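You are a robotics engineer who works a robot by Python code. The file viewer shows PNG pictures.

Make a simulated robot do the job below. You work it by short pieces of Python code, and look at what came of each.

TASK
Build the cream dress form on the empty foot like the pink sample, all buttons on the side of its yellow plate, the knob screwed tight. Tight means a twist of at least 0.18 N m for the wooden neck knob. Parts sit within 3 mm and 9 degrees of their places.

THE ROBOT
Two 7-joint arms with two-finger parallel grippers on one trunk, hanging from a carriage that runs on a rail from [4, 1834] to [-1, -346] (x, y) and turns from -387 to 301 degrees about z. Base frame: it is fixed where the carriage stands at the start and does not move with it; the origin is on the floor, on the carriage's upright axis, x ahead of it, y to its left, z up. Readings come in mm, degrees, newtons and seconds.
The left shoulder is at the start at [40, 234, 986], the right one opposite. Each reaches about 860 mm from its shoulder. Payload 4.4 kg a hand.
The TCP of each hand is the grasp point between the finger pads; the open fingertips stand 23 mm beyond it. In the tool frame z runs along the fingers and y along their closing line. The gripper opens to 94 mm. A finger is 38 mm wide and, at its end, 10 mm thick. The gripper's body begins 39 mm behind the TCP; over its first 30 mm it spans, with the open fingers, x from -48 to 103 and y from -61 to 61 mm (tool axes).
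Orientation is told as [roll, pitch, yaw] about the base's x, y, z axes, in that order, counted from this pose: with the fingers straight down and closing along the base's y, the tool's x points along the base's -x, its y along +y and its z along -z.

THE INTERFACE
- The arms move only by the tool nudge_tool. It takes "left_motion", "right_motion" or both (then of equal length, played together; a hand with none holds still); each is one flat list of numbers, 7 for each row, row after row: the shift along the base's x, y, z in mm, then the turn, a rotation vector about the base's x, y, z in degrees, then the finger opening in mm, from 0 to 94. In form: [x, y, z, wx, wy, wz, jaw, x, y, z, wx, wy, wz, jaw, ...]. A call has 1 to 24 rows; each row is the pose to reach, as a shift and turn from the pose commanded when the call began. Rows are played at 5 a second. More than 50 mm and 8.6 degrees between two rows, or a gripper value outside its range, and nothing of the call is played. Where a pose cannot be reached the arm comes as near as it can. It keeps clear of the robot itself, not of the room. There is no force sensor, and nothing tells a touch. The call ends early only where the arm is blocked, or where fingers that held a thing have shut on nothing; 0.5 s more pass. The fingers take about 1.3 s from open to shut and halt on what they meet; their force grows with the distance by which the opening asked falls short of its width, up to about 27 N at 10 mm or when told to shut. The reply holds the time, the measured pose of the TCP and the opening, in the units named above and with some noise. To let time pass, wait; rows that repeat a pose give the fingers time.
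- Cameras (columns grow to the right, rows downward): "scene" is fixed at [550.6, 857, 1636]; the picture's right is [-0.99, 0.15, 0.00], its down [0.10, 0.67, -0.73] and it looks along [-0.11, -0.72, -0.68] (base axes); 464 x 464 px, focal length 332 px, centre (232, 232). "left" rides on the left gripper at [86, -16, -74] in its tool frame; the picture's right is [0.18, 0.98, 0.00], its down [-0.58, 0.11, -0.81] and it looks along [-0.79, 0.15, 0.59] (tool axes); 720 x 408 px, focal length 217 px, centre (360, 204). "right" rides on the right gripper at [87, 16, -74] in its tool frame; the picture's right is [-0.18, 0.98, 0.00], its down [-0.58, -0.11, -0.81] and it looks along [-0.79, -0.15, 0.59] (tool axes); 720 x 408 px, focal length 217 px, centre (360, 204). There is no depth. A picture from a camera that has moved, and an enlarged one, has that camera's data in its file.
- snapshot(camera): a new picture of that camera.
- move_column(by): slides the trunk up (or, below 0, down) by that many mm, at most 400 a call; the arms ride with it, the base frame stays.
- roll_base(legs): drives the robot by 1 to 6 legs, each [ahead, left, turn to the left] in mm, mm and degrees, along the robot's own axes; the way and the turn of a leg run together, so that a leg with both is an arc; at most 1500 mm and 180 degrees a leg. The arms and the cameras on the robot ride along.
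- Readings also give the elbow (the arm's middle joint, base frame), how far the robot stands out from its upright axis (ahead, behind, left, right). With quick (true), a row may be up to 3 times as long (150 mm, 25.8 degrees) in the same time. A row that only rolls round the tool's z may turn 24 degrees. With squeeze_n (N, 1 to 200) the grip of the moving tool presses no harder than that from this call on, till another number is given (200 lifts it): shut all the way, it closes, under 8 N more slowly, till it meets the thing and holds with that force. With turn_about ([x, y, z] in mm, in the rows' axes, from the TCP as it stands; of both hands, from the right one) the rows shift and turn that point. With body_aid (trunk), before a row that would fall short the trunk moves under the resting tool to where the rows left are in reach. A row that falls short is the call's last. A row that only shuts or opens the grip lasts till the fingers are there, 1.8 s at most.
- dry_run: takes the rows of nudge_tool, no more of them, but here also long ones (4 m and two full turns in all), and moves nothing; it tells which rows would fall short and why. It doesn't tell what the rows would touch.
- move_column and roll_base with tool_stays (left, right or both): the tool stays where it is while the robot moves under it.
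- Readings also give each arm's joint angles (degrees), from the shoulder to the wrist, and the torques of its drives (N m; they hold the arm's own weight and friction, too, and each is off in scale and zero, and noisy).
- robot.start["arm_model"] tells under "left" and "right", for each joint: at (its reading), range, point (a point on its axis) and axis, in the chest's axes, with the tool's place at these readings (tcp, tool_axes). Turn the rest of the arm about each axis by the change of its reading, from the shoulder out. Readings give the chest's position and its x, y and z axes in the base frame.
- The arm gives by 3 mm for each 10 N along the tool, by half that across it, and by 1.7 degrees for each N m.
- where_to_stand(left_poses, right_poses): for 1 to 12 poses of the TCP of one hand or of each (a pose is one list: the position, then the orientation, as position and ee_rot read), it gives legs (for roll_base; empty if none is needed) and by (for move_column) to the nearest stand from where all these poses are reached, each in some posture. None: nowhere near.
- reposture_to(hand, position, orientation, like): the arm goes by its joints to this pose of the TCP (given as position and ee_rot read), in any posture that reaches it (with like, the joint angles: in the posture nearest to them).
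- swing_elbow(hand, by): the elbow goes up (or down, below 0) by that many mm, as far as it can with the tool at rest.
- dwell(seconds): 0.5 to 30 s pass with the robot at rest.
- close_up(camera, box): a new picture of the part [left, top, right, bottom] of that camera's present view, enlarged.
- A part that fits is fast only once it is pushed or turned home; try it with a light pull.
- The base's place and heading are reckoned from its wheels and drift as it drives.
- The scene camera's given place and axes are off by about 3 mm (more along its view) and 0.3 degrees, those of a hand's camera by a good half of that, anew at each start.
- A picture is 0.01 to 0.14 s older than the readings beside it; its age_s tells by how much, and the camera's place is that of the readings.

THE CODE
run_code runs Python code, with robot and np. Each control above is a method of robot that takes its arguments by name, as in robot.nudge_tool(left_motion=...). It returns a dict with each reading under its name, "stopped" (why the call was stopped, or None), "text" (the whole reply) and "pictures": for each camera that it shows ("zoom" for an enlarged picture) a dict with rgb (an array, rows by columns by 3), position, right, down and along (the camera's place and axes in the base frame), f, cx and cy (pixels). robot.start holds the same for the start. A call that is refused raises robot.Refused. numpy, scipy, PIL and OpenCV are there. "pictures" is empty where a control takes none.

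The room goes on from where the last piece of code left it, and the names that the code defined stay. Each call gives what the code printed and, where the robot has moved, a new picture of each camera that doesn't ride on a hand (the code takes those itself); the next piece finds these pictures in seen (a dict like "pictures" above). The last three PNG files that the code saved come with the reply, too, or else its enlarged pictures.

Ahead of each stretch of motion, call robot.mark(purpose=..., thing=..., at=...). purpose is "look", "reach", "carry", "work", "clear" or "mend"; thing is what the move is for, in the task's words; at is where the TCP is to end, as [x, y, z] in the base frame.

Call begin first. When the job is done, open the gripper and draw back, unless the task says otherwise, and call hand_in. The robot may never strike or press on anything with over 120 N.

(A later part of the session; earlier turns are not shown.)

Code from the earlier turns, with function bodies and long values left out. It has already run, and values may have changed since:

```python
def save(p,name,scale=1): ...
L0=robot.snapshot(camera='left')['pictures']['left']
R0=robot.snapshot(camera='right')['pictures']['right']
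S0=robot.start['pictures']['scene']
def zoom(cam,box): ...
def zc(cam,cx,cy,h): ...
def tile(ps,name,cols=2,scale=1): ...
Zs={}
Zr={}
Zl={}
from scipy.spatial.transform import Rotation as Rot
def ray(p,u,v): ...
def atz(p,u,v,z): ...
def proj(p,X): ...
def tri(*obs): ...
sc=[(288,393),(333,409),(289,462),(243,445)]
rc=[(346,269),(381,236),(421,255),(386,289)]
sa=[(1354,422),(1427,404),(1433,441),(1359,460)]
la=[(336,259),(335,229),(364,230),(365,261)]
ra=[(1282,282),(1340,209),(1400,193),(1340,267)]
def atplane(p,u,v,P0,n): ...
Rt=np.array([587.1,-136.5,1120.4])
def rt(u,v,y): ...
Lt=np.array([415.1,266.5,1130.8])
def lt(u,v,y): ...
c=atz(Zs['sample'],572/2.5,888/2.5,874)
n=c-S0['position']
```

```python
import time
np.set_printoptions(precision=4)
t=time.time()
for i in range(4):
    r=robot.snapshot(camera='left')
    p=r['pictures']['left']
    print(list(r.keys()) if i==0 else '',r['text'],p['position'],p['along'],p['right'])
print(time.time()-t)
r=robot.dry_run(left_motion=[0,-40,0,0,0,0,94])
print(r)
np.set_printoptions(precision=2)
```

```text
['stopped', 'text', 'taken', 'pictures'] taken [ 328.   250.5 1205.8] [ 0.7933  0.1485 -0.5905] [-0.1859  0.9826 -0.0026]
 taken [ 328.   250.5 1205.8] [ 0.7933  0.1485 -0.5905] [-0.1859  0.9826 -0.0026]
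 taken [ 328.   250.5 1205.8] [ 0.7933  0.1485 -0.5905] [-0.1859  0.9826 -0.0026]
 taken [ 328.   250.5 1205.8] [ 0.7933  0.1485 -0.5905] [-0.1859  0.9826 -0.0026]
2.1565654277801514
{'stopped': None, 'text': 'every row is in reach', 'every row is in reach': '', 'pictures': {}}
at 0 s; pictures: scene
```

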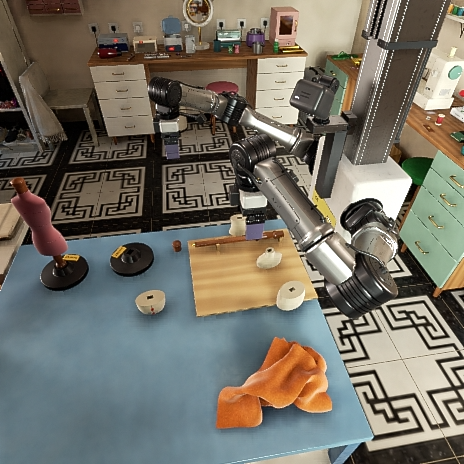

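```python
import cv2
from scipy.optimize import least_squares
from scipy import ndimage as ndi
for d,c in [(Zs,'scene'),(Zl,'left'),(Zr,'right')]:
    for p in d.values(): p['cam']=c; p['stand']=0
S0['cam']='scene';L0['cam']='left';R0['cam']='right'
for p in (S0,L0,R0): p['stand']=0
STAND=0
def zoom(cam,box):
    p=robot.close_up(camera=cam,box=[float(b) for b in box])['pictures']['zoom']; p['cam']=cam; p['stand']=STAND; return p
def snap(cam):
    p=robot.snapshot(camera=cam)['pictures'][cam]; p['cam']=cam; p['stand']=STAND; return p
CAL={'scene':np.zeros(6),'left':np.zeros(6),'right':np.zeros(6)}
def cor(p,cal=None):
    c=(cal or CAL)[p['cam']]
    R=np.stack([p['right'],p['down'],p['along']],1)
    U,_,Vt=np.linalg.svd(R);R=U@Vt
    R2=R@Rot.from_rotvec(np.radians(c[3:])).as_matrix()
    q=dict(p);q['position']=p['position']+R@c[:3];q['right'],q['down'],q['along']=R2.T
    return q
OBS=[]
for s,r_ in zip(sc,rc): OBS.append([(Zs['foot'],s[0]/2,s[1]/2),(Zr['foot'],*r_)])
for s,l,r_ in zip(sa,la,ra): OBS.append([(Zs['A'],(s[0]-928)/2,s[1]/2),(Zl['A'],*l),(Zr['A'],r_[0]-720,r_[1])])
OBS+= [[(Zs['poleL'],140/2,497/2),(Zl['pole'],971-720,204)],[(Zs['poleL'],221/2,515/2),(Zl['pole'],1058-720,213)],[(Zs['poleL'],224/2,555/2),(Zl['pole'],1116-720,221)],[(Zs['poleL'],227/2,578/2),(Zl['pole'],1128-720,204)],
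 [(Zs['poleL'],480/2,550/2),(Zl['rest'],410,697-408)],[(Zs['poleL'],486/2,617/2),(Zl['rest'],447,653-408)],[(Zs['poleL'],521/2,613/2),(Zl['rest'],436,609-408)],
 [(Zs['foot'],238/2,378/2),(Zr['foot'],229,293)],[(Zs['foot'],131/2,498/2),(Zr['foot'],320,329)]]
KNOWN=[(Zs['gr'],(1336-928)/2,841/2,Rt+[19,57,-23]),(Zs['gr'],(1477-928)/2,833/2,Rt+[-19,57,-23]),(Zs['gl'],392/2,853/2,Lt+[19,57,-23]),(Zs['gl'],581/2,835/2,Lt+[-19,57,-23])]
def res(x):
    cal={'scene':x[:6],'left':x[6:12],'right':x[12:18]}
    r=[x[:3]/[3,3,5],x[3:6]/0.3,x[6:9]/1.7,x[9:12]/0.17,x[12:15]/1.7,x[15:18]/0.17]
    for ob in OBS:
        o2=[(cor(p,cal),u,v) for p,u,v in ob];X,_=tri(*o2)
        for p,u,v in o2:
            o,d=ray(p,u,v);r.append(np.cross(X-o,d)/0.4)
    for p,u,v,X in KNOWN:
        o,d=ray(cor(p,cal),u,v);r.append(np.cross(X-o,d)/1.2)
    return np.concatenate(r)
s=least_squares(res,np.zeros(18));print(s.x.reshape(3,6),s.cost)
CAL={'scene':s.x[:6],'left':s.x[6:12],'right':s.x[12:18]}
for ob in OBS: print(tri(*[(cor(p),u,v) for p,u,v in ob]))
print(res(s.x)[-12:]*1.2)
```

```text
[[-0.77 -2.3   4.03  0.16  0.41  0.23]
 [-0.26 -1.09  0.85  0.05  0.01  0.1 ]
 [ 0.08  0.46 -1.47 -0.03  0.16 -0.11]] 8.12584696957241
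(array([752.4 ,  79.45, 881.31]), array([0.27, 0.27]))
(array([740.42,  86.98, 881.07]), array([0.16, 0.16]))
(array([751.08, 104.18, 880.67]), array([0.17, 0.17]))
(array([763.3 ,  96.78, 881.48]), array([0.29, 0.29]))
(array([694.75, 275.75, 885.05]), array([0.06, 0.16, 0.12]))
(array([678.2 , 273.36, 885.14]), array([0.12, 0.16, 0.1 ]))
(array([676.77, 283.88, 885.09]), array([0.1 , 0.02, 0.09]))
(array([693.39, 286.56, 885.14]), array([0.12, 0.12, 0.  ]))
(array([571.52,  35.36, 848.06]), array([0.05, 0.05]))
(array([549.41,  76.36, 877.72]), array([0.25, 0.25]))
(array([549.7 ,  91.04, 876.73]), array([0.12, 0.12]))
(array([549.49,  91.51, 868.17]), array([0.01, 0.01]))
(array([480.61,  97.66, 874.03]), array([0.3, 0.3]))
(array([479.96,  98.1 , 848.43]), array([0.04, 0.04]))
(array([470.3 ,  98.17, 848.67]), array([0.08, 0.08]))
(array([771.78,  50.75, 861.17]), array([0.18, 0.18]))
(array([796.66,  91.8 , 861.06]), array([0.06, 0.06]))
[-0.62 -0.58  0.95  0.23  0.17 -0.28  0.06 -0.47  0.46  0.62  0.69 -0.88]
at 0 s; pictures: none, as the robot has not moved
```

```python
Zs['hip']=zc('scene',291,296,22);Zs['sh']=zc('scene',269,258,22);Zs['waist']=zc('scene',238,226,22);Zs['bust']=zc('scene',150,302,22)
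tile([Zs['hip'],Zs['sh'],Zs['waist'],Zs['bust']],'a.png',2,2)
save(S0,'b.png',3)
Zs['behind']=zoom('scene',[300,0,464,300]);save(Zs['behind'],'c.png',2)
```

```text
at 0 s; pictures: a.png, b.png, c.png
```

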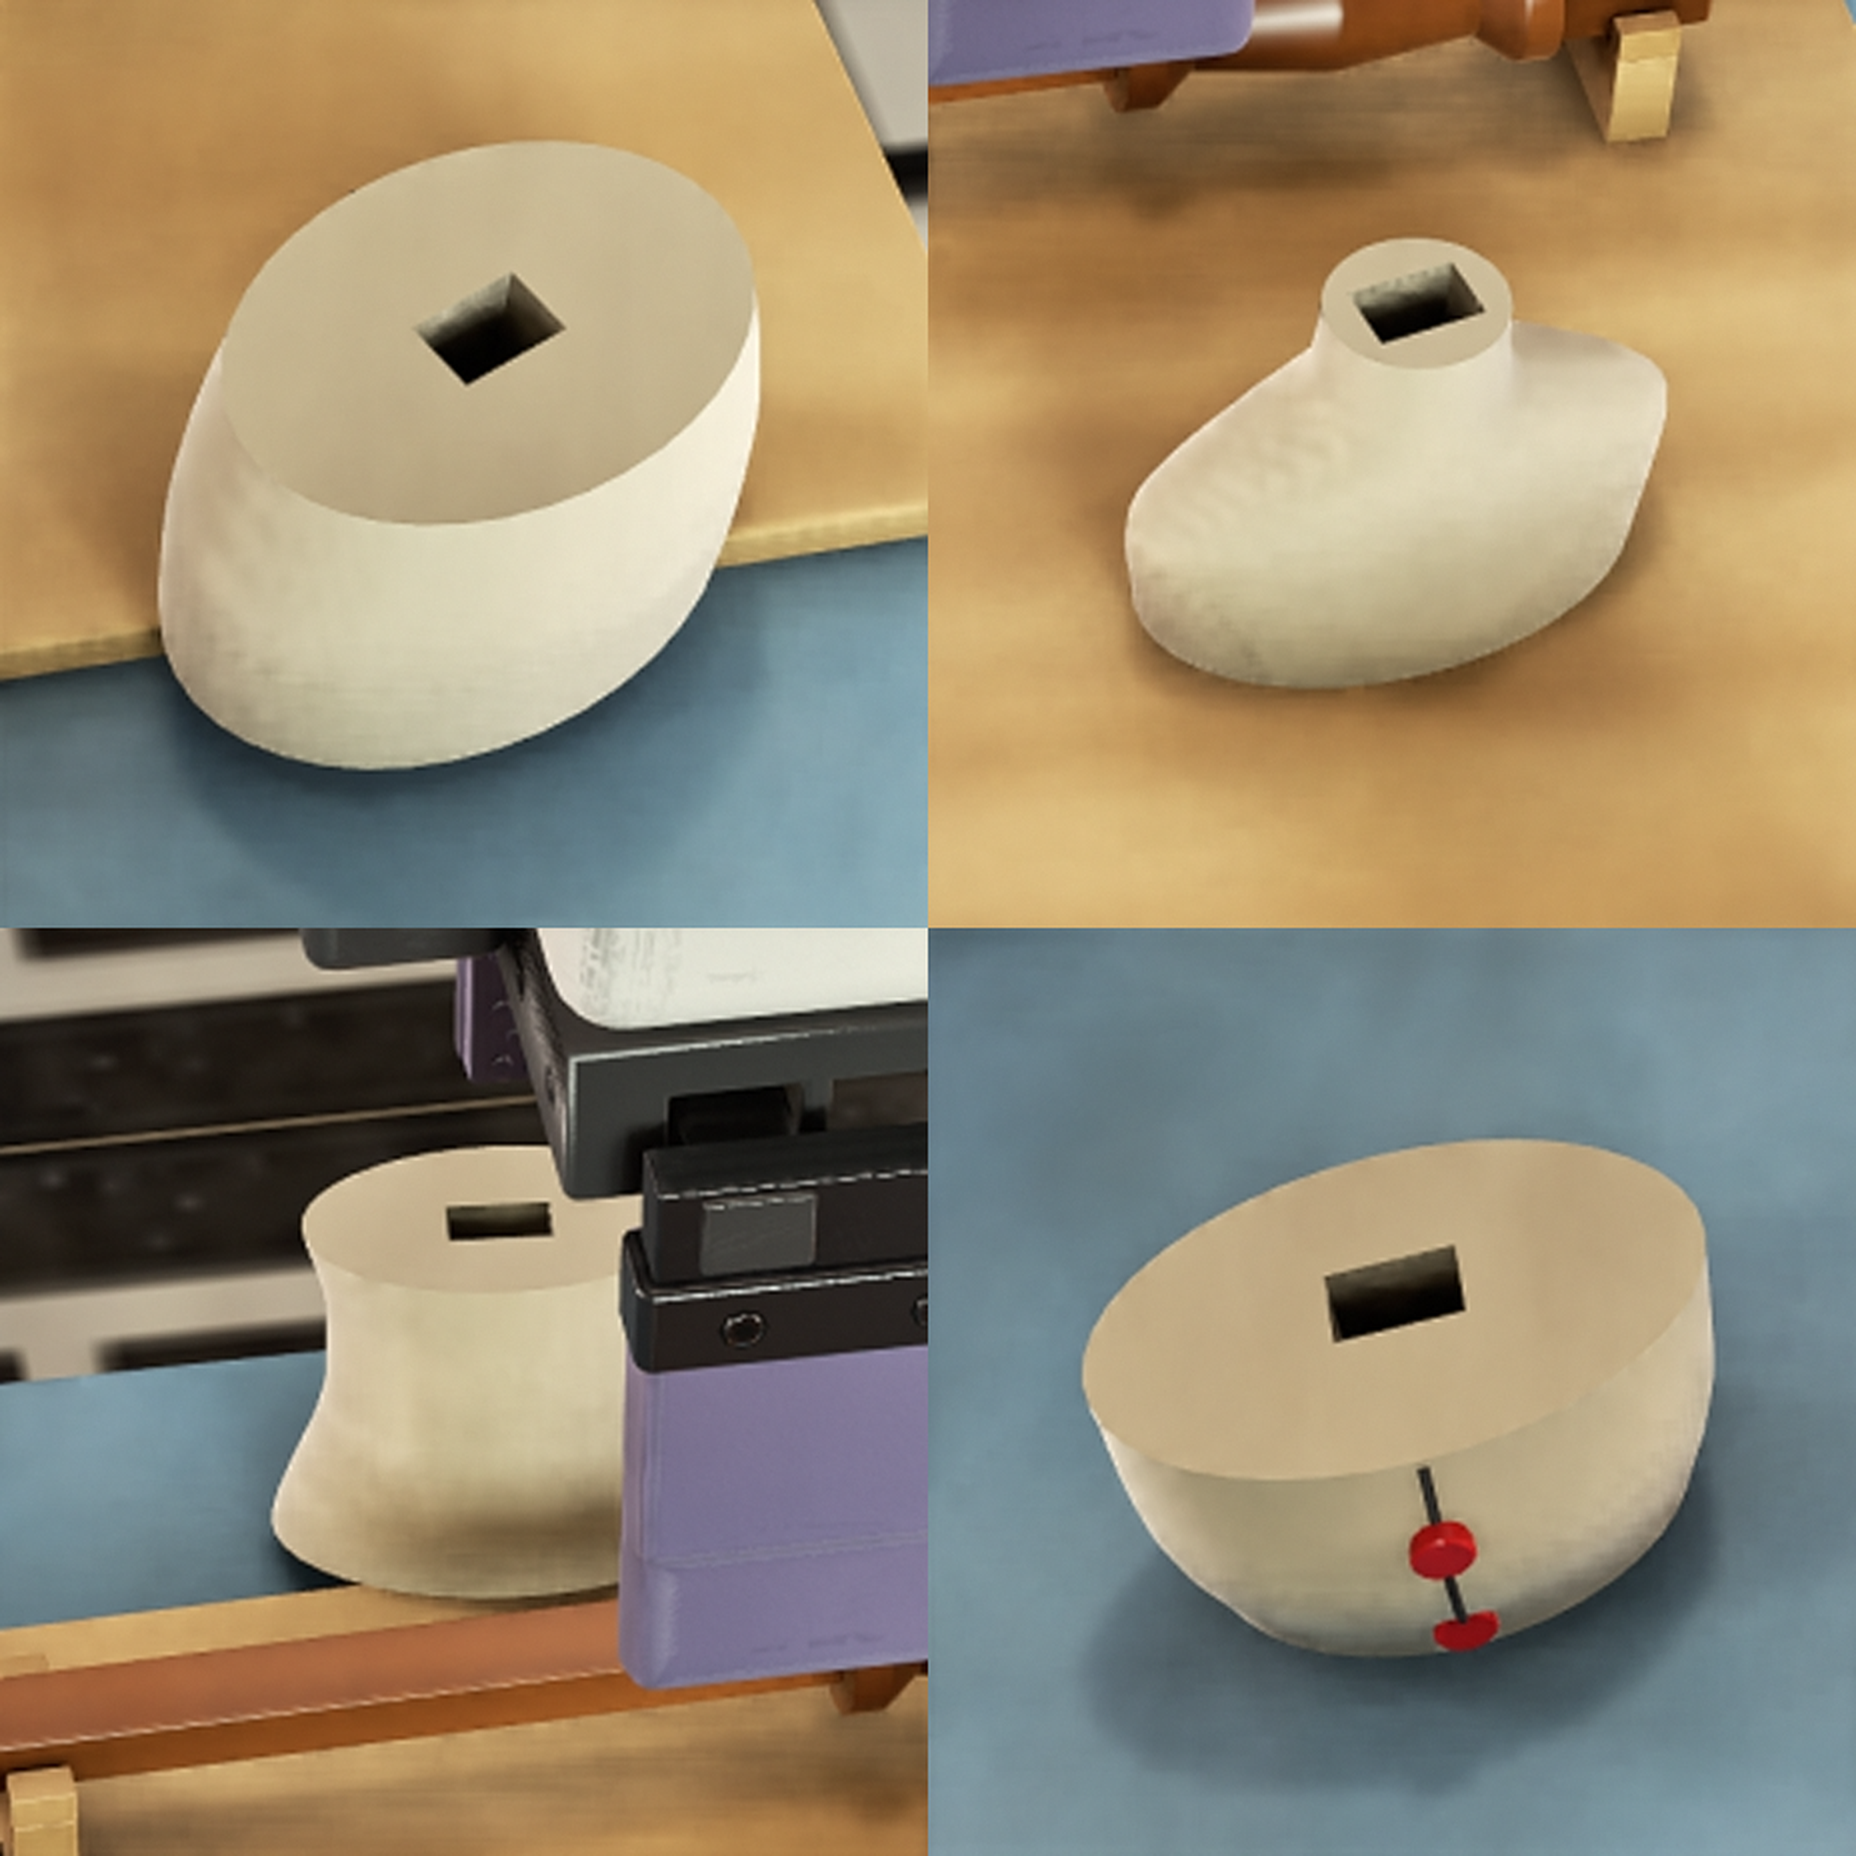

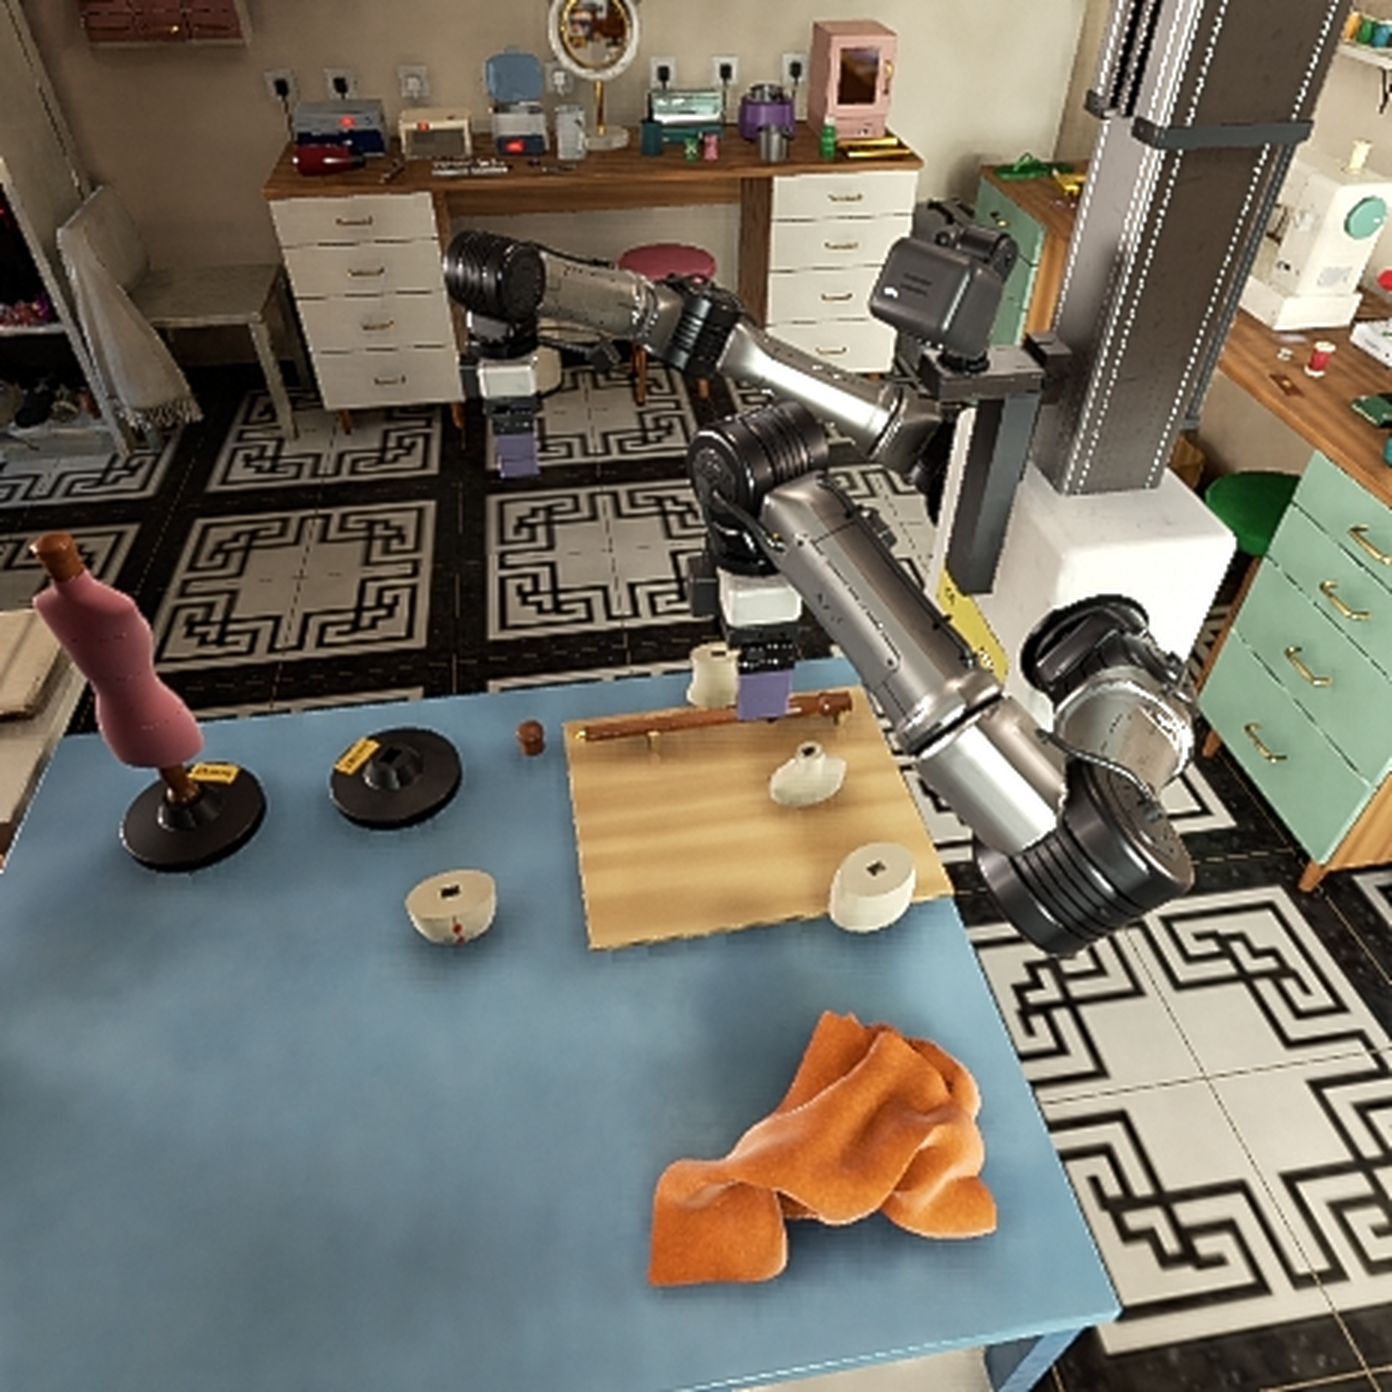

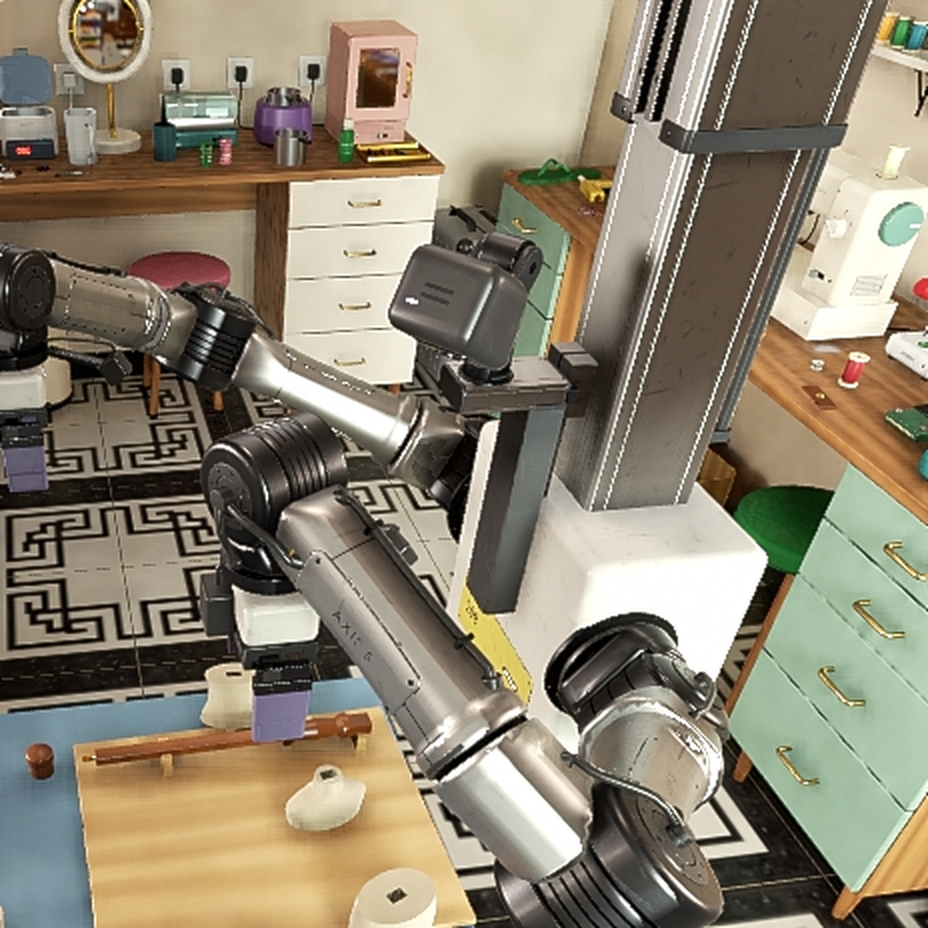

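```python
print('sewing table legs',atz(cor(S0),1305/3,888/3,0),atz(cor(S0),1208/3,755/3,0))
print('table',[atz(cor(S0),u/3,v/3,838) for u,v in [(63,738),(845,657),(1120,1315)]])
def fit_top(p,pts,z):
    P=np.array([atz(cor(p),u/2,v/2,z)[:2] for u,v in pts],np.float32)
    return cv2.fitEllipse(P)
print('hip',fit_top(Zs['hip'],[(222,365),(260,275),(360,190),(545,140),(690,182),(755,290),(720,385),(600,486),(430,524),(280,480)],895))
print('bust',fit_top(Zs['bust'],np.array([(1082,1375),(1150,1270),(1300,1183),(1510,1139),(1650,1165),(1705,1240),(1620,1362),(1425,1460),(1270,1478),(1140,1452)])-928,885))
print('neck',fit_top(Zs['sh'],np.array([(1322,300),(1345,261),(1412,238),(1480,257),(1511,305),(1490,348),(1420,369),(1350,347)])-[928,0],902))
AM=robot.start['arm_model']
def rotm(ax,a):
    x,y,z=ax;c=np.cos(a);s=np.sin(a);C=1-c
    return np.array([[c+x*x*C,x*y*C-z*s,x*z*C+y*s],[y*x*C+z*s,c+y*y*C,y*z*C-x*s],[z*x*C-y*s,z*y*C+x*s,c+z*z*C]])
ARM={}
for h in AM:
    m=AM[h];ax=np.array(m['axis']);ax/=np.linalg.norm(ax,axis=1)[:,None]
    ARM[h]=dict(at=np.array(m['at']),rng=np.array(m['range']),pt=np.array(m['point']),ax=ax,tcp=np.array(m['tcp']),R=Rot.from_matrix(np.array(m['tool_axes']).T).as_matrix())
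def fk(h,q):
    m=ARM[h];R=np.eye(3);t=np.zeros(3);P=[];A=[]
    for i in range(7):
        P.append(R@m['pt'][i]+t);A.append(R@m['ax'][i])
        Ri=rotm(m['ax'][i],np.radians(q[i]-m['at'][i]))
        t=t+R@(m['pt'][i]-Ri@m['pt'][i]);R=R@Ri
    return R@m['tcp']+t,R@m['R'],np.array(P),np.array(A)
for h in ARM:
    p,R,P,A=fk(h,np.zeros(7));print(h,p,R,P,A,sep='\n')
```

```text
sewing table legs [-844.72 -140.05   -0.  ] [-847.47 -512.13    0.  ]
table [array([1128.83,  -36.68,  838.  ]), array([222.68, -36.64, 838.  ]), array([219.72, 684.88, 838.  ])]
hip ((296.6152648925781, 322.0397033691406), (54.00578308105469, 78.05240631103516), 114.15239715576172)
bust ((685.3279418945312, 281.98052978515625), (49.17378616333008, 79.51337432861328), 100.6171875)
neck ((322.9219970703125, 172.68548583984375), (26.126392364501953, 27.623884201049805), 103.97930908203125)
left
[  40.14  234.39 -861.96]
[[-1.  0. -0.]
 [ 0.  1.  0.]
 [ 0.  0. -1.]]
[[  40.    161.4     0.  ]
 [  40.    234.4     0.  ]
 [  40.01  234.4  -112.28]
 [  71.38  234.39 -374.49]
 [  40.16  234.4  -478.62]
 [  40.13  234.38 -699.96]
 [  40.13  234.39 -754.96]]
[[ 0. -1.  0.]
 [ 1.  0.  0.]
 [-0.  0.  1.]
 [-0. -1.  0.]
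 [ 0.  0.  1.]
 [-0. -1.  0.]
 [ 0. -0.  1.]]
right
[  40.05 -234.44 -861.99]
[[-1. -0.  0.]
 [-0.  1. -0.]
 [-0. -0. -1.]]
[[  40.   -161.4     0.  ]
 [  40.   -234.3     0.  ]
 [  39.97 -234.33 -112.36]
 [  71.19 -234.46 -374.51]
 [  39.96 -234.45 -478.67]
 [  39.97 -234.52 -699.99]
 [  39.98 -234.49 -754.99]]
[[ 0. -1.  0.]
 [-1.  0.  0.]
 [-0. -0. -1.]
 [ 0. -1.  0.]
 [-0. -0. -1.]
 [ 0. -1.  0.]
 [ 0. -0. -1.]]
at 0 s; pictures: none, as the robot has not moved
```

```python
def Rz(a): return rotm((0,0,1),np.radians(a))
def Ry(a): return rotm((0,1,0),np.radians(a))
def Rx(a): return rotm((1,0,0),np.radians(a))
def H(psi,b):
    b=np.radians(b);z=np.array([np.cos(b),0,-np.sin(b)]);x=np.array([np.sin(b),0,np.cos(b)])
    return Rz(psi)@np.stack([x,np.cross(z,x),z],1)
SW=np.radians(np.arange(-180,180,4.))
def ik(h,p,R,stand):
    "all swivel solutions; stand=(yc,theta,zc). returns q[n,7], elbow[n,3], margin[n]"
    yc,th,zc=stand;s=1 if h=='left' else -1
    Rc=Rz(th);c=np.array([0,yc,zc]);S=np.array([40,s*234.4,0])
    Rt_=Rc.T@R;w=Rc.T@(np.array(p)-c)-162*Rt_[:,2]-S;d=np.linalg.norm(w)
    l1=np.hypot(31.3,374.5);l2=np.hypot(31.3,325.5)
    cc=(d*d-l1*l1-l2*l2)/(2*l1*l2)
    if abs(cc)>1: return None
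    q4=np.degrees(np.arccos(cc)+np.arctan2(31.3,374.5)+np.arctan2(31.3,325.5))
    e=np.array([31.3,0,-374.5]);w3=e+Ry(-q4)@(np.array([0,0,-700.])-e);u3=w3/d
    B3=np.stack([u3,[0,1,0],np.cross(u3,[0,1,0])],1)
    u=w/d;a=np.cross([0,0,1.],u);a/=np.linalg.norm(a)+1e-9;b=np.cross(u,a)
    n=np.cos(SW)[:,None]*a+np.sin(SW)[:,None]*b
    B=np.stack([np.tile(u,(len(SW),1)),n,np.cross(u,n)],2)
    R03=B@B3.T
    q2=np.arcsin(-R03[:,1,2]);q1=-np.arctan2(R03[:,0,2],R03[:,2,2]);q3=np.arctan2(R03[:,1,0],R03[:,1,1])
    R47=np.transpose(R03@Ry(-q4),(0,2,1))@Rt_@np.diag([-1,1,-1])
    out=[]
    for sg in (1,-1):
        be=sg*np.arccos(np.clip(R47[:,2,2],-1,1))
        al=np.arctan2(sg*R47[:,1,2],sg*R47[:,0,2]);ga=np.arctan2(sg*R47[:,2,1],-sg*R47[:,2,0])
        out.append(np.degrees(np.stack([q1,s*q2,s*q3,np.full_like(q1,np.radians(q4)),s*al,-be,s*ga],1)))
    q=np.concatenate(out);El=np.tile(R03@e+S,(2,1));E=El@Rc.T+c
    rg=ARM[h]['rng'];mg=np.minimum(q-rg[:,0],rg[:,1]-q).min(1);mg=np.minimum(mg,q4-18)
    bad=(E[:,2]<970)&(E[:,0]>140)&(E[:,1]>-120)
    W=w+S
    for t in (0,.33,.66,1):
        X=El*(1-t)+W*t
        bad|=(abs(X[:,0])<190)&(abs(X[:,1])<220)&(X[:,2]>-220)
    mg[bad]=-99
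    return q,E,mg
F=np.array([752,92,0.])
def G(c,psi,b,off=14):
    R=H(psi,b);return np.array(c,float)-off*R[:,2],R
def keyset(h):
    K={}
    f=lambda z:F+[0,0,z]
    if h=='right':
        K['hip']=[G([297,322,870],24,25),G(f(1210),58,25),G(f(975),58,25)]
        K['waist']=[G([388,0,868],-6,25),G(f(1210),58,25),G(f(1025),58,25)]
        K['bustS']=[G([686,280,868],189,50),G(f(1215),58,50),G(f(1085),58,50)]
    else:
        K['hip']=[G([297,322,870],204,25),G(f(1210),238,25),G(f(975),238,25)]
        K['waist']=[G([388,0,868],174,25),G(f(1210),238,25),G(f(1025),238,25)]
        K['bustS']=[G([686,280,868],9,50),G(f(1215),238,50),G(f(1085),238,50)]
    K['bustL']=[G([686,280,868],99,55),G(f(1215),-32,55),G(f(1085),-32,55)]
    K['sh']=[G([323,172,895],194,90),G(f(1235),238,90),G(f(1150),238,90)]
    K['knob']=[G([610,70,865],180,90),G(f(1185),180,90)]
    return K
def score(h,ks,stand):
    b=[99,99]
    for p,R in ks:
        r=ik(h,p,R,stand)
        if r is None: return -99
        m=r[2].reshape(2,-1).max(1);b=np.minimum(b,m)
    return b
for h,ths,ycs in [('right',range(0,91,10),range(-300,501,50)),('left',range(0,-91,-10),range(-300,501,50))]:
    K=keyset(h);res_=[]
    for th in ths:
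        for yc in ycs:
            for zc_ in (1100,1170,1240,1310):
                sc_={k:np.max(score(h,v,(yc,th,zc_))) for k,v in K.items()}
                base=min(sc_[k] for k in ('hip','waist','sh','knob'))
                res_.append((base,sc_['bustS'],sc_['bustL'],yc,th,zc_))
    res_=np.array(res_);print(h)
    for th in ths:
        r=res_[res_[:,4]==th]
        print(r[np.argmax(r[:,0])],r[np.argmax(np.minimum(r[:,0],r[:,1]))],r[np.argmax(np.minimum(r[:,0],r[:,2]))])
```

```text
right
[ -99.  -99.  -99. -300.    0. 1100.] [ -99.  -99.  -99. -300.    0. 1100.] [ -99.  -99.  -99. -300.    0. 1100.]
[  16.95  -99.    -99.    250.     10.   1310.  ] [ -99.  -99.  -99. -300.   10. 1100.] [  11.82  -99.     12.92  350.     10.   1310.  ]
[  23.41  -99.    -99.    100.     20.   1310.  ] [  -9.14   -3.5    28.53  450.     20.   1170.  ] [  15.3   -99.     20.49  200.     20.   1310.  ]
[  22.51  -99.      3.42   50.     30.   1310.  ] [   0.2    15.62   34.29  500.     30.   1240.  ] [  20.47  -99.     22.52  100.     30.   1310.  ]
[  20.02  -99.     17.08    0.     40.   1310.  ] [   8.83   13.87   43.81  500.     40.   1310.  ] [  17.2   -99.     24.64   50.     40.   1310.  ]
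[  20.24  -99.     21.39  -50.     50.   1310.  ] [  10.71   25.16   42.79  500.     50.   1310.  ] [  20.24  -99.     21.39  -50.     50.   1310.  ]
[  21.4   -99.      4.46 -150.     60.   1310.  ] [  13.11   16.34   30.66  500.     60.   1310.  ] [  21.19  -99.     19.13 -100.     60.   1310.  ]
[  22.79  -99.     23.17 -150.     70.   1310.  ] [   8.39    9.37   26.81  450.     70.   1310.  ] [  22.79  -99.     23.17 -150.     70.   1310.  ]
[  21.22  -99.     27.21 -200.     80.   1310.  ] [   4.61    5.84   24.89  400.     80.   1310.  ] [  21.22  -99.     27.21 -200.     80.   1310.  ]
[  19.76  -99.     22.97 -250.     90.   1310.  ] [   2.37    4.73   32.72  350.     90.   1310.  ] [  19.76  -99.     22.97 -250.     90.   1310.  ]
left
[ -99.  -99.  -99. -300.    0. 1100.] [ -99.  -99.  -99. -300.    0. 1100.] [ -99.  -99.  -99. -300.    0. 1100.]
[ -99.    -99.     22.73 -300.    -10.   1100.  ] [ -99.    -99.     22.73 -300.    -10.   1100.  ] [ -99.    -99.     22.73 -300.    -10.   1100.  ]
[ -99.    -99.     33.68 -300.    -20.   1100.  ] [ -99.    -99.     33.68 -300.    -20.   1100.  ] [ -99.    -99.     33.68 -300.    -20.   1100.  ]
[  -9.45   13.59   22.04  100.    -30.   1170.  ] [  -9.45   13.59   22.04  100.    -30.   1170.  ] [  -9.45   13.59   22.04  100.    -30.   1170.  ]
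[   1.71   13.88   19.97  250.    -40.   1170.  ] [   1.71   13.88   19.97  250.    -40.   1170.  ] [   1.71   13.88   19.97  250.    -40.   1170.  ]
[   7.8    29.61   24.54  300.    -50.   1240.  ] [   7.8    29.61   24.54  300.    -50.   1240.  ] [   7.8    29.61   24.54  300.    -50.   1240.  ]
[  13.07   28.77   25.65  400.    -60.   1240.  ] [  13.07   28.77   25.65  400.    -60.   1240.  ] [  13.07   28.77   25.65  400.    -60.   1240.  ]
[  17.43   31.35   27.74  450.    -70.   1240.  ] [  17.43   31.35   27.74  450.    -70.   1240.  ] [  17.43   31.35   27.74  450.    -70.   1240.  ]
[  17.81   30.99   33.88  500.    -80.   1240.  ] [  17.81   30.99   33.88  500.    -80.   1240.  ] [  17.81   30.99   33.88  500.    -80.   1240.  ]
[  12.74   31.61   39.44  450.    -90.   1310.  ] [  12.74   31.61   39.44  450.    -90.   1310.  ] [  12.74   31.61   39.44  450.    -90.   1310.  ]
at 0 s; pictures: none, as the robot has not moved
```

```python
from scipy.spatial.transform import Slerp, RotationSpline
from scipy.interpolate import PchipInterpolator, CubicSpline
R00=np.diag([-1.,1,-1])
def rpy2R(e): return Rot.from_euler('xyz',e,degrees=True).as_matrix()@R00
def R2rpy(R): return Rot.from_matrix(R@R00).as_euler('xyz',degrees=True)
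def rv(R): return np.degrees(Rot.from_matrix(R).as_rotvec())
def Rv(v): return Rot.from_rotvec(np.radians(v)).as_matrix()
LAST=robot.start;LOG=[]
CMD={'left':[np.array([414.5,266.5,1131.]),R00.copy(),94],'right':[np.array([587.5,-136,1119.5]),R00.copy(),94]}
def path(h,wps,v=42,w=7.5,ramp=2.0):
    "wps: list of (pos,R,jaw); smooth path from the commanded pose"
    P=[CMD[h][0]];Rs=[CMD[h][1]];J=[CMD[h][2]]
    for p,R,j in wps:
        P.append(P[-1] if p is None else np.array(p,float));Rs.append(Rs[-1] if R is None else R);J.append(J[-1] if j is None else j)
    P=np.array(P);seg=[max(np.linalg.norm(P[i+1]-P[i])/v,np.linalg.norm(rv(Rs[i+1]@Rs[i].T))/w,1e-3) for i in range(len(P)-1)]
    s=np.r_[0,np.cumsum(seg)]
    fp=PchipInterpolator(s,P);fr=Slerp(s,Rot.from_matrix(np.array(Rs)))
    ss=np.linspace(0,s[-1],400);pp=fp(ss);rr=fr(ss)
    c=np.r_[0,np.cumsum(np.maximum(np.linalg.norm(np.diff(pp,axis=0),axis=1)/v,np.degrees((rr[1:]*rr[:-1].inv()).magnitude())/w)+1e-9)]
    L=c[-1];n=int(np.ceil(L+min(ramp,L)));ta=min(max(n-L,1e-3),n/2,max(ramp,1e-3));vm=L/(n-ta)
    t=np.arange(1,n+1);d=np.where(t<ta,vm*t*t/(2*ta),np.where(t>n-ta,L-vm*(n-t)**2/(2*ta),vm*(t-ta/2)))
    si=np.clip(np.interp(d,c,ss),0,s[-1])
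    return [(fp(x),fr(x).as_matrix(),float(np.interp(x,s,J))) for x in si]
def rows_of(h,poses):
    p0,R0_,_=CMD[h];out=[]
    for p,R,j in poses: out+=[*(p-p0),*rv(R@R0_.T),j]
    return [round(float(x),3) for x in out]
def show(r,h):
    print('t',r['time'],'stopped',r['stopped'],h,r[h+'_position'],r[h+'_ee_rot'],'grip',r[h+'_grip_width'],'| err',np.array(r[h+'_position'])-CMD[h][0],rv(rpy2R(r[h+'_ee_rot'])@CMD[h][1].T))
    print('   q',r[h+'_joint angles'],'tau',r[h+'_joint torques'],'elbow',r[h+'_elbow'],'chest',r['chest position'])
def play(h,poses,quiet=False,**kw):
    global LAST
    k=int(np.ceil(len(poses)/24));sz=int(np.ceil(len(poses)/k))
    for i in range(0,len(poses),sz):
        ch=poses[i:i+sz]
        r=robot.nudge_tool(**{h+'_motion':rows_of(h,ch)},**kw);LAST=r
        CMD[h]=[np.array(ch[-1][0]),ch[-1][1],ch[-1][2]]
        LOG.append((h,[x for x in CMD[h]],{k:v for k,v in r.items() if k!='pictures'}))
        if r['stopped']:
            print(r['text']);show(r,h);raise RuntimeError('stopped')
    if not quiet: show(r,h)
    return r
def go(h,wps,v=42,w=7.5,ramp=2.0,**kw): return play(h,path(h,wps,v,w,ramp),**kw)
def dry(h,poses):
    if len(poses)>24: poses=[poses[i] for i in np.unique(np.linspace(0,len(poses)-1,24).round().astype(int))]
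    t=robot.dry_run(**{h+'_motion':rows_of(h,poses)})['text'];print('dry:',len(poses),t);return t.startswith('every row')
def jaw(h,j,**kw): return play(h,[(CMD[h][0],CMD[h][1],j)],**kw)
def mark(purpose,thing,at): robot.mark(purpose=purpose,thing=thing,at=[round(float(x),1) for x in at])
Rp=H(181.5,90)
Rins=H(148.3,180)
dry('left',path('left',[([405,80,960],Rp,38),([405,80,880],Rp,38),([405,80,950],Rp,38),([746,96,1060],Rins,38),([746,96,1010],Rins,38)]))
mark('reach','pole',[405,80,880])
r=go('left',[([405,80,965],Rp,38)])
print(r['text'])
L1=snap('left');save(L1,'a.png',2)
print({k:v for k,v in L1.items() if k!='rgb'})
```

```text
dry: 24 every row is in reach
t 2.4 stopped None left [403.9, 78.9, 964.2] [0.1, 0.0, 1.3] grip 37.2 | err [-1.1 -1.1 -0.8] [ 0.1  0.  -0.2]
   q [117.7, 30.8, -98.0, 117.3, 114.1, -85.3, 85.2] tau [16.88, -0.33, 8.04, -3.76, 0.05, -0.06, -0.19] elbow [340.9, 401.3, 1139.1] chest [-0.3, -0.9, 985.8]
time: 2.4
left_position: [403.9, 78.9, 964.2]
left_ee_rot: [0.1, 0.0, 1.3]
left_grip_width: 37.2
left_joint angles: [117.7, 30.8, -98.0, 117.3, 114.1, -85.3, 85.2]
left_joint torques: [16.88, -0.33, 8.04, -3.76, 0.05, -0.06, -0.19]
left_elbow: [340.9, 401.3, 1139.1]
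right_position: [587.1, -136.7, 1120.4]
right_ee_rot: [0.0, 0.0, 0.0]
right_grip_width: 94.2
right_joint angles: [113.8, 19.9, -80.6, 63.1, 103.3, -115.2, 48.0]
right_joint torques: [22.95, -0.85, 7.44, -3.66, -0.13, -0.03, 0.09]
right_elbow: [370.3, -336.9, 1137.3]
left joints allow a turn about the tool's z of: [260.0, -120.0]
trunk travel left (down, up): [-123.0, 647.0]
robot x, y, heading: [0.6, -1.0, 0.0]
stands out: [643.0, 94.0, 467.0, 410.0]
chest position: [-0.3, -0.9, 985.8]
chest axes: [[1.0, 0.0, 0.0], [0.0, 1.0, -0.0001], [0.0, 0.0001, 1.0]]
{'position': array([ 317.8,   61. , 1037.7]), 'right': array([-0.21,  0.98,  0.  ]), 'down': array([0.58, 0.12, 0.81]), 'along': array([ 0.79,  0.17, -0.59]), 'f': 216.9, 'cx': 360.0, 'cy': 204.0, 'age_s': 0.043, 'cam': 'left', 'stand': 0}
at 2 s; pictures: scene, a.png
```

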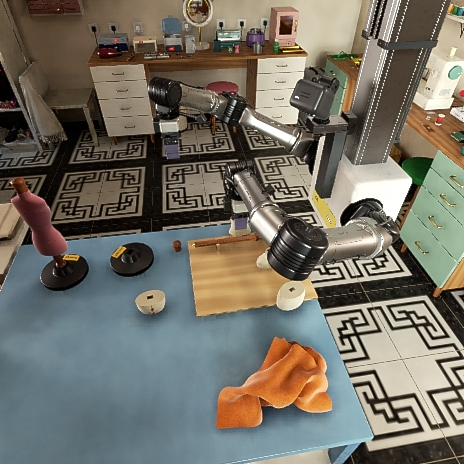

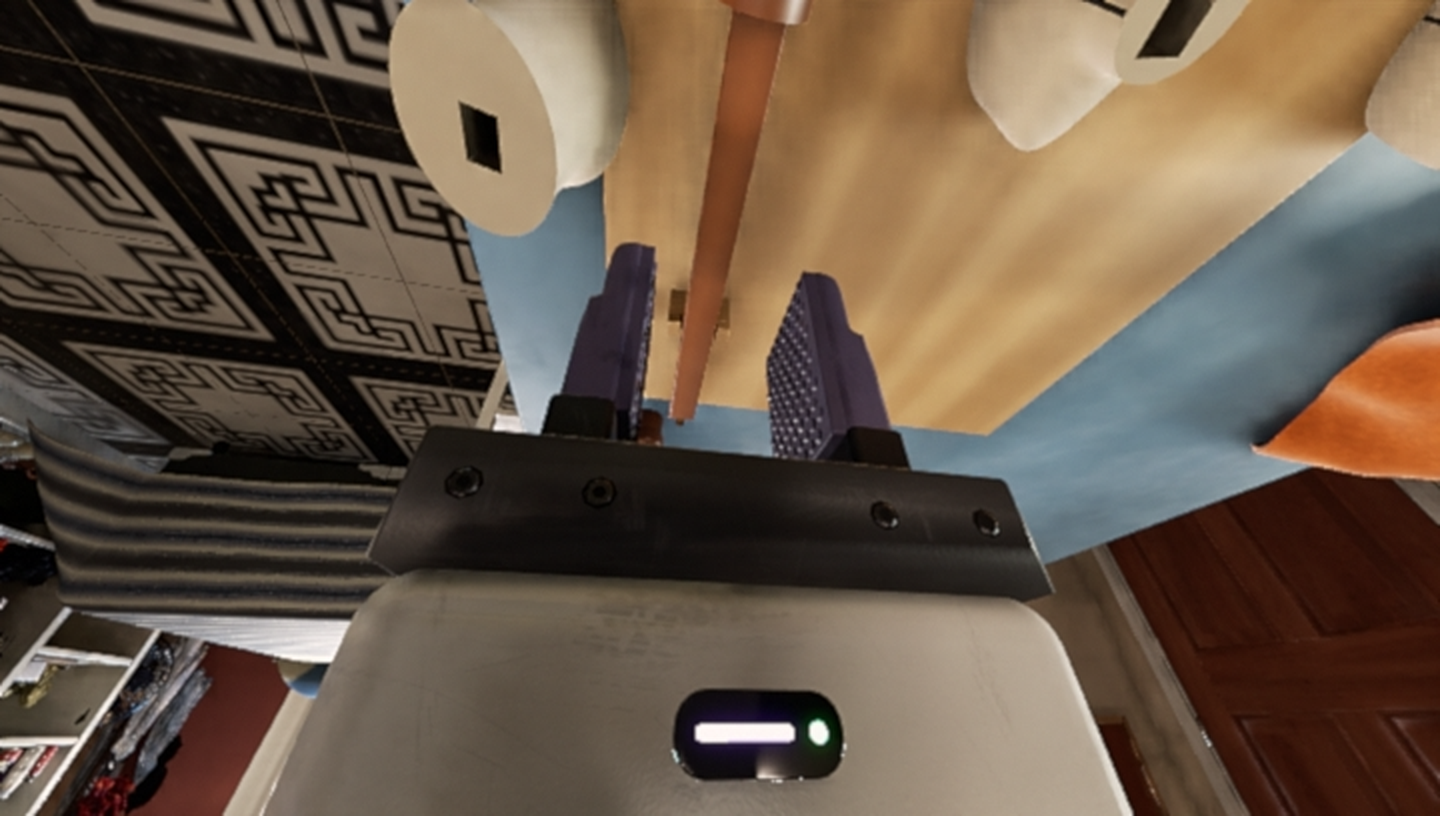

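```python
Z1={}
Z1['rest']=zc('left',350,182,40);Z1['waist']=zc('left',250,62,62);Z1['sh']=zc('left',565,40,40);Z1['col']=zc('left',378,40,40);Z1['board']=zc('left',480,200,36)
Z1['R']=zoom('right',[470,0,590,68])
tile([Z1['rest'],Z1['waist'],Z1['sh'],Z1['col'],Z1['board']],'a.png',2,1.25)
Z1['s1']=zc('scene',228,228,39);Z1['s2']=zc('scene',200,300,39)
tile([Z1['s1'],Z1['s2']],'b.png',2,2)
```

```text
at 2 s; pictures: a.png, b.png
```

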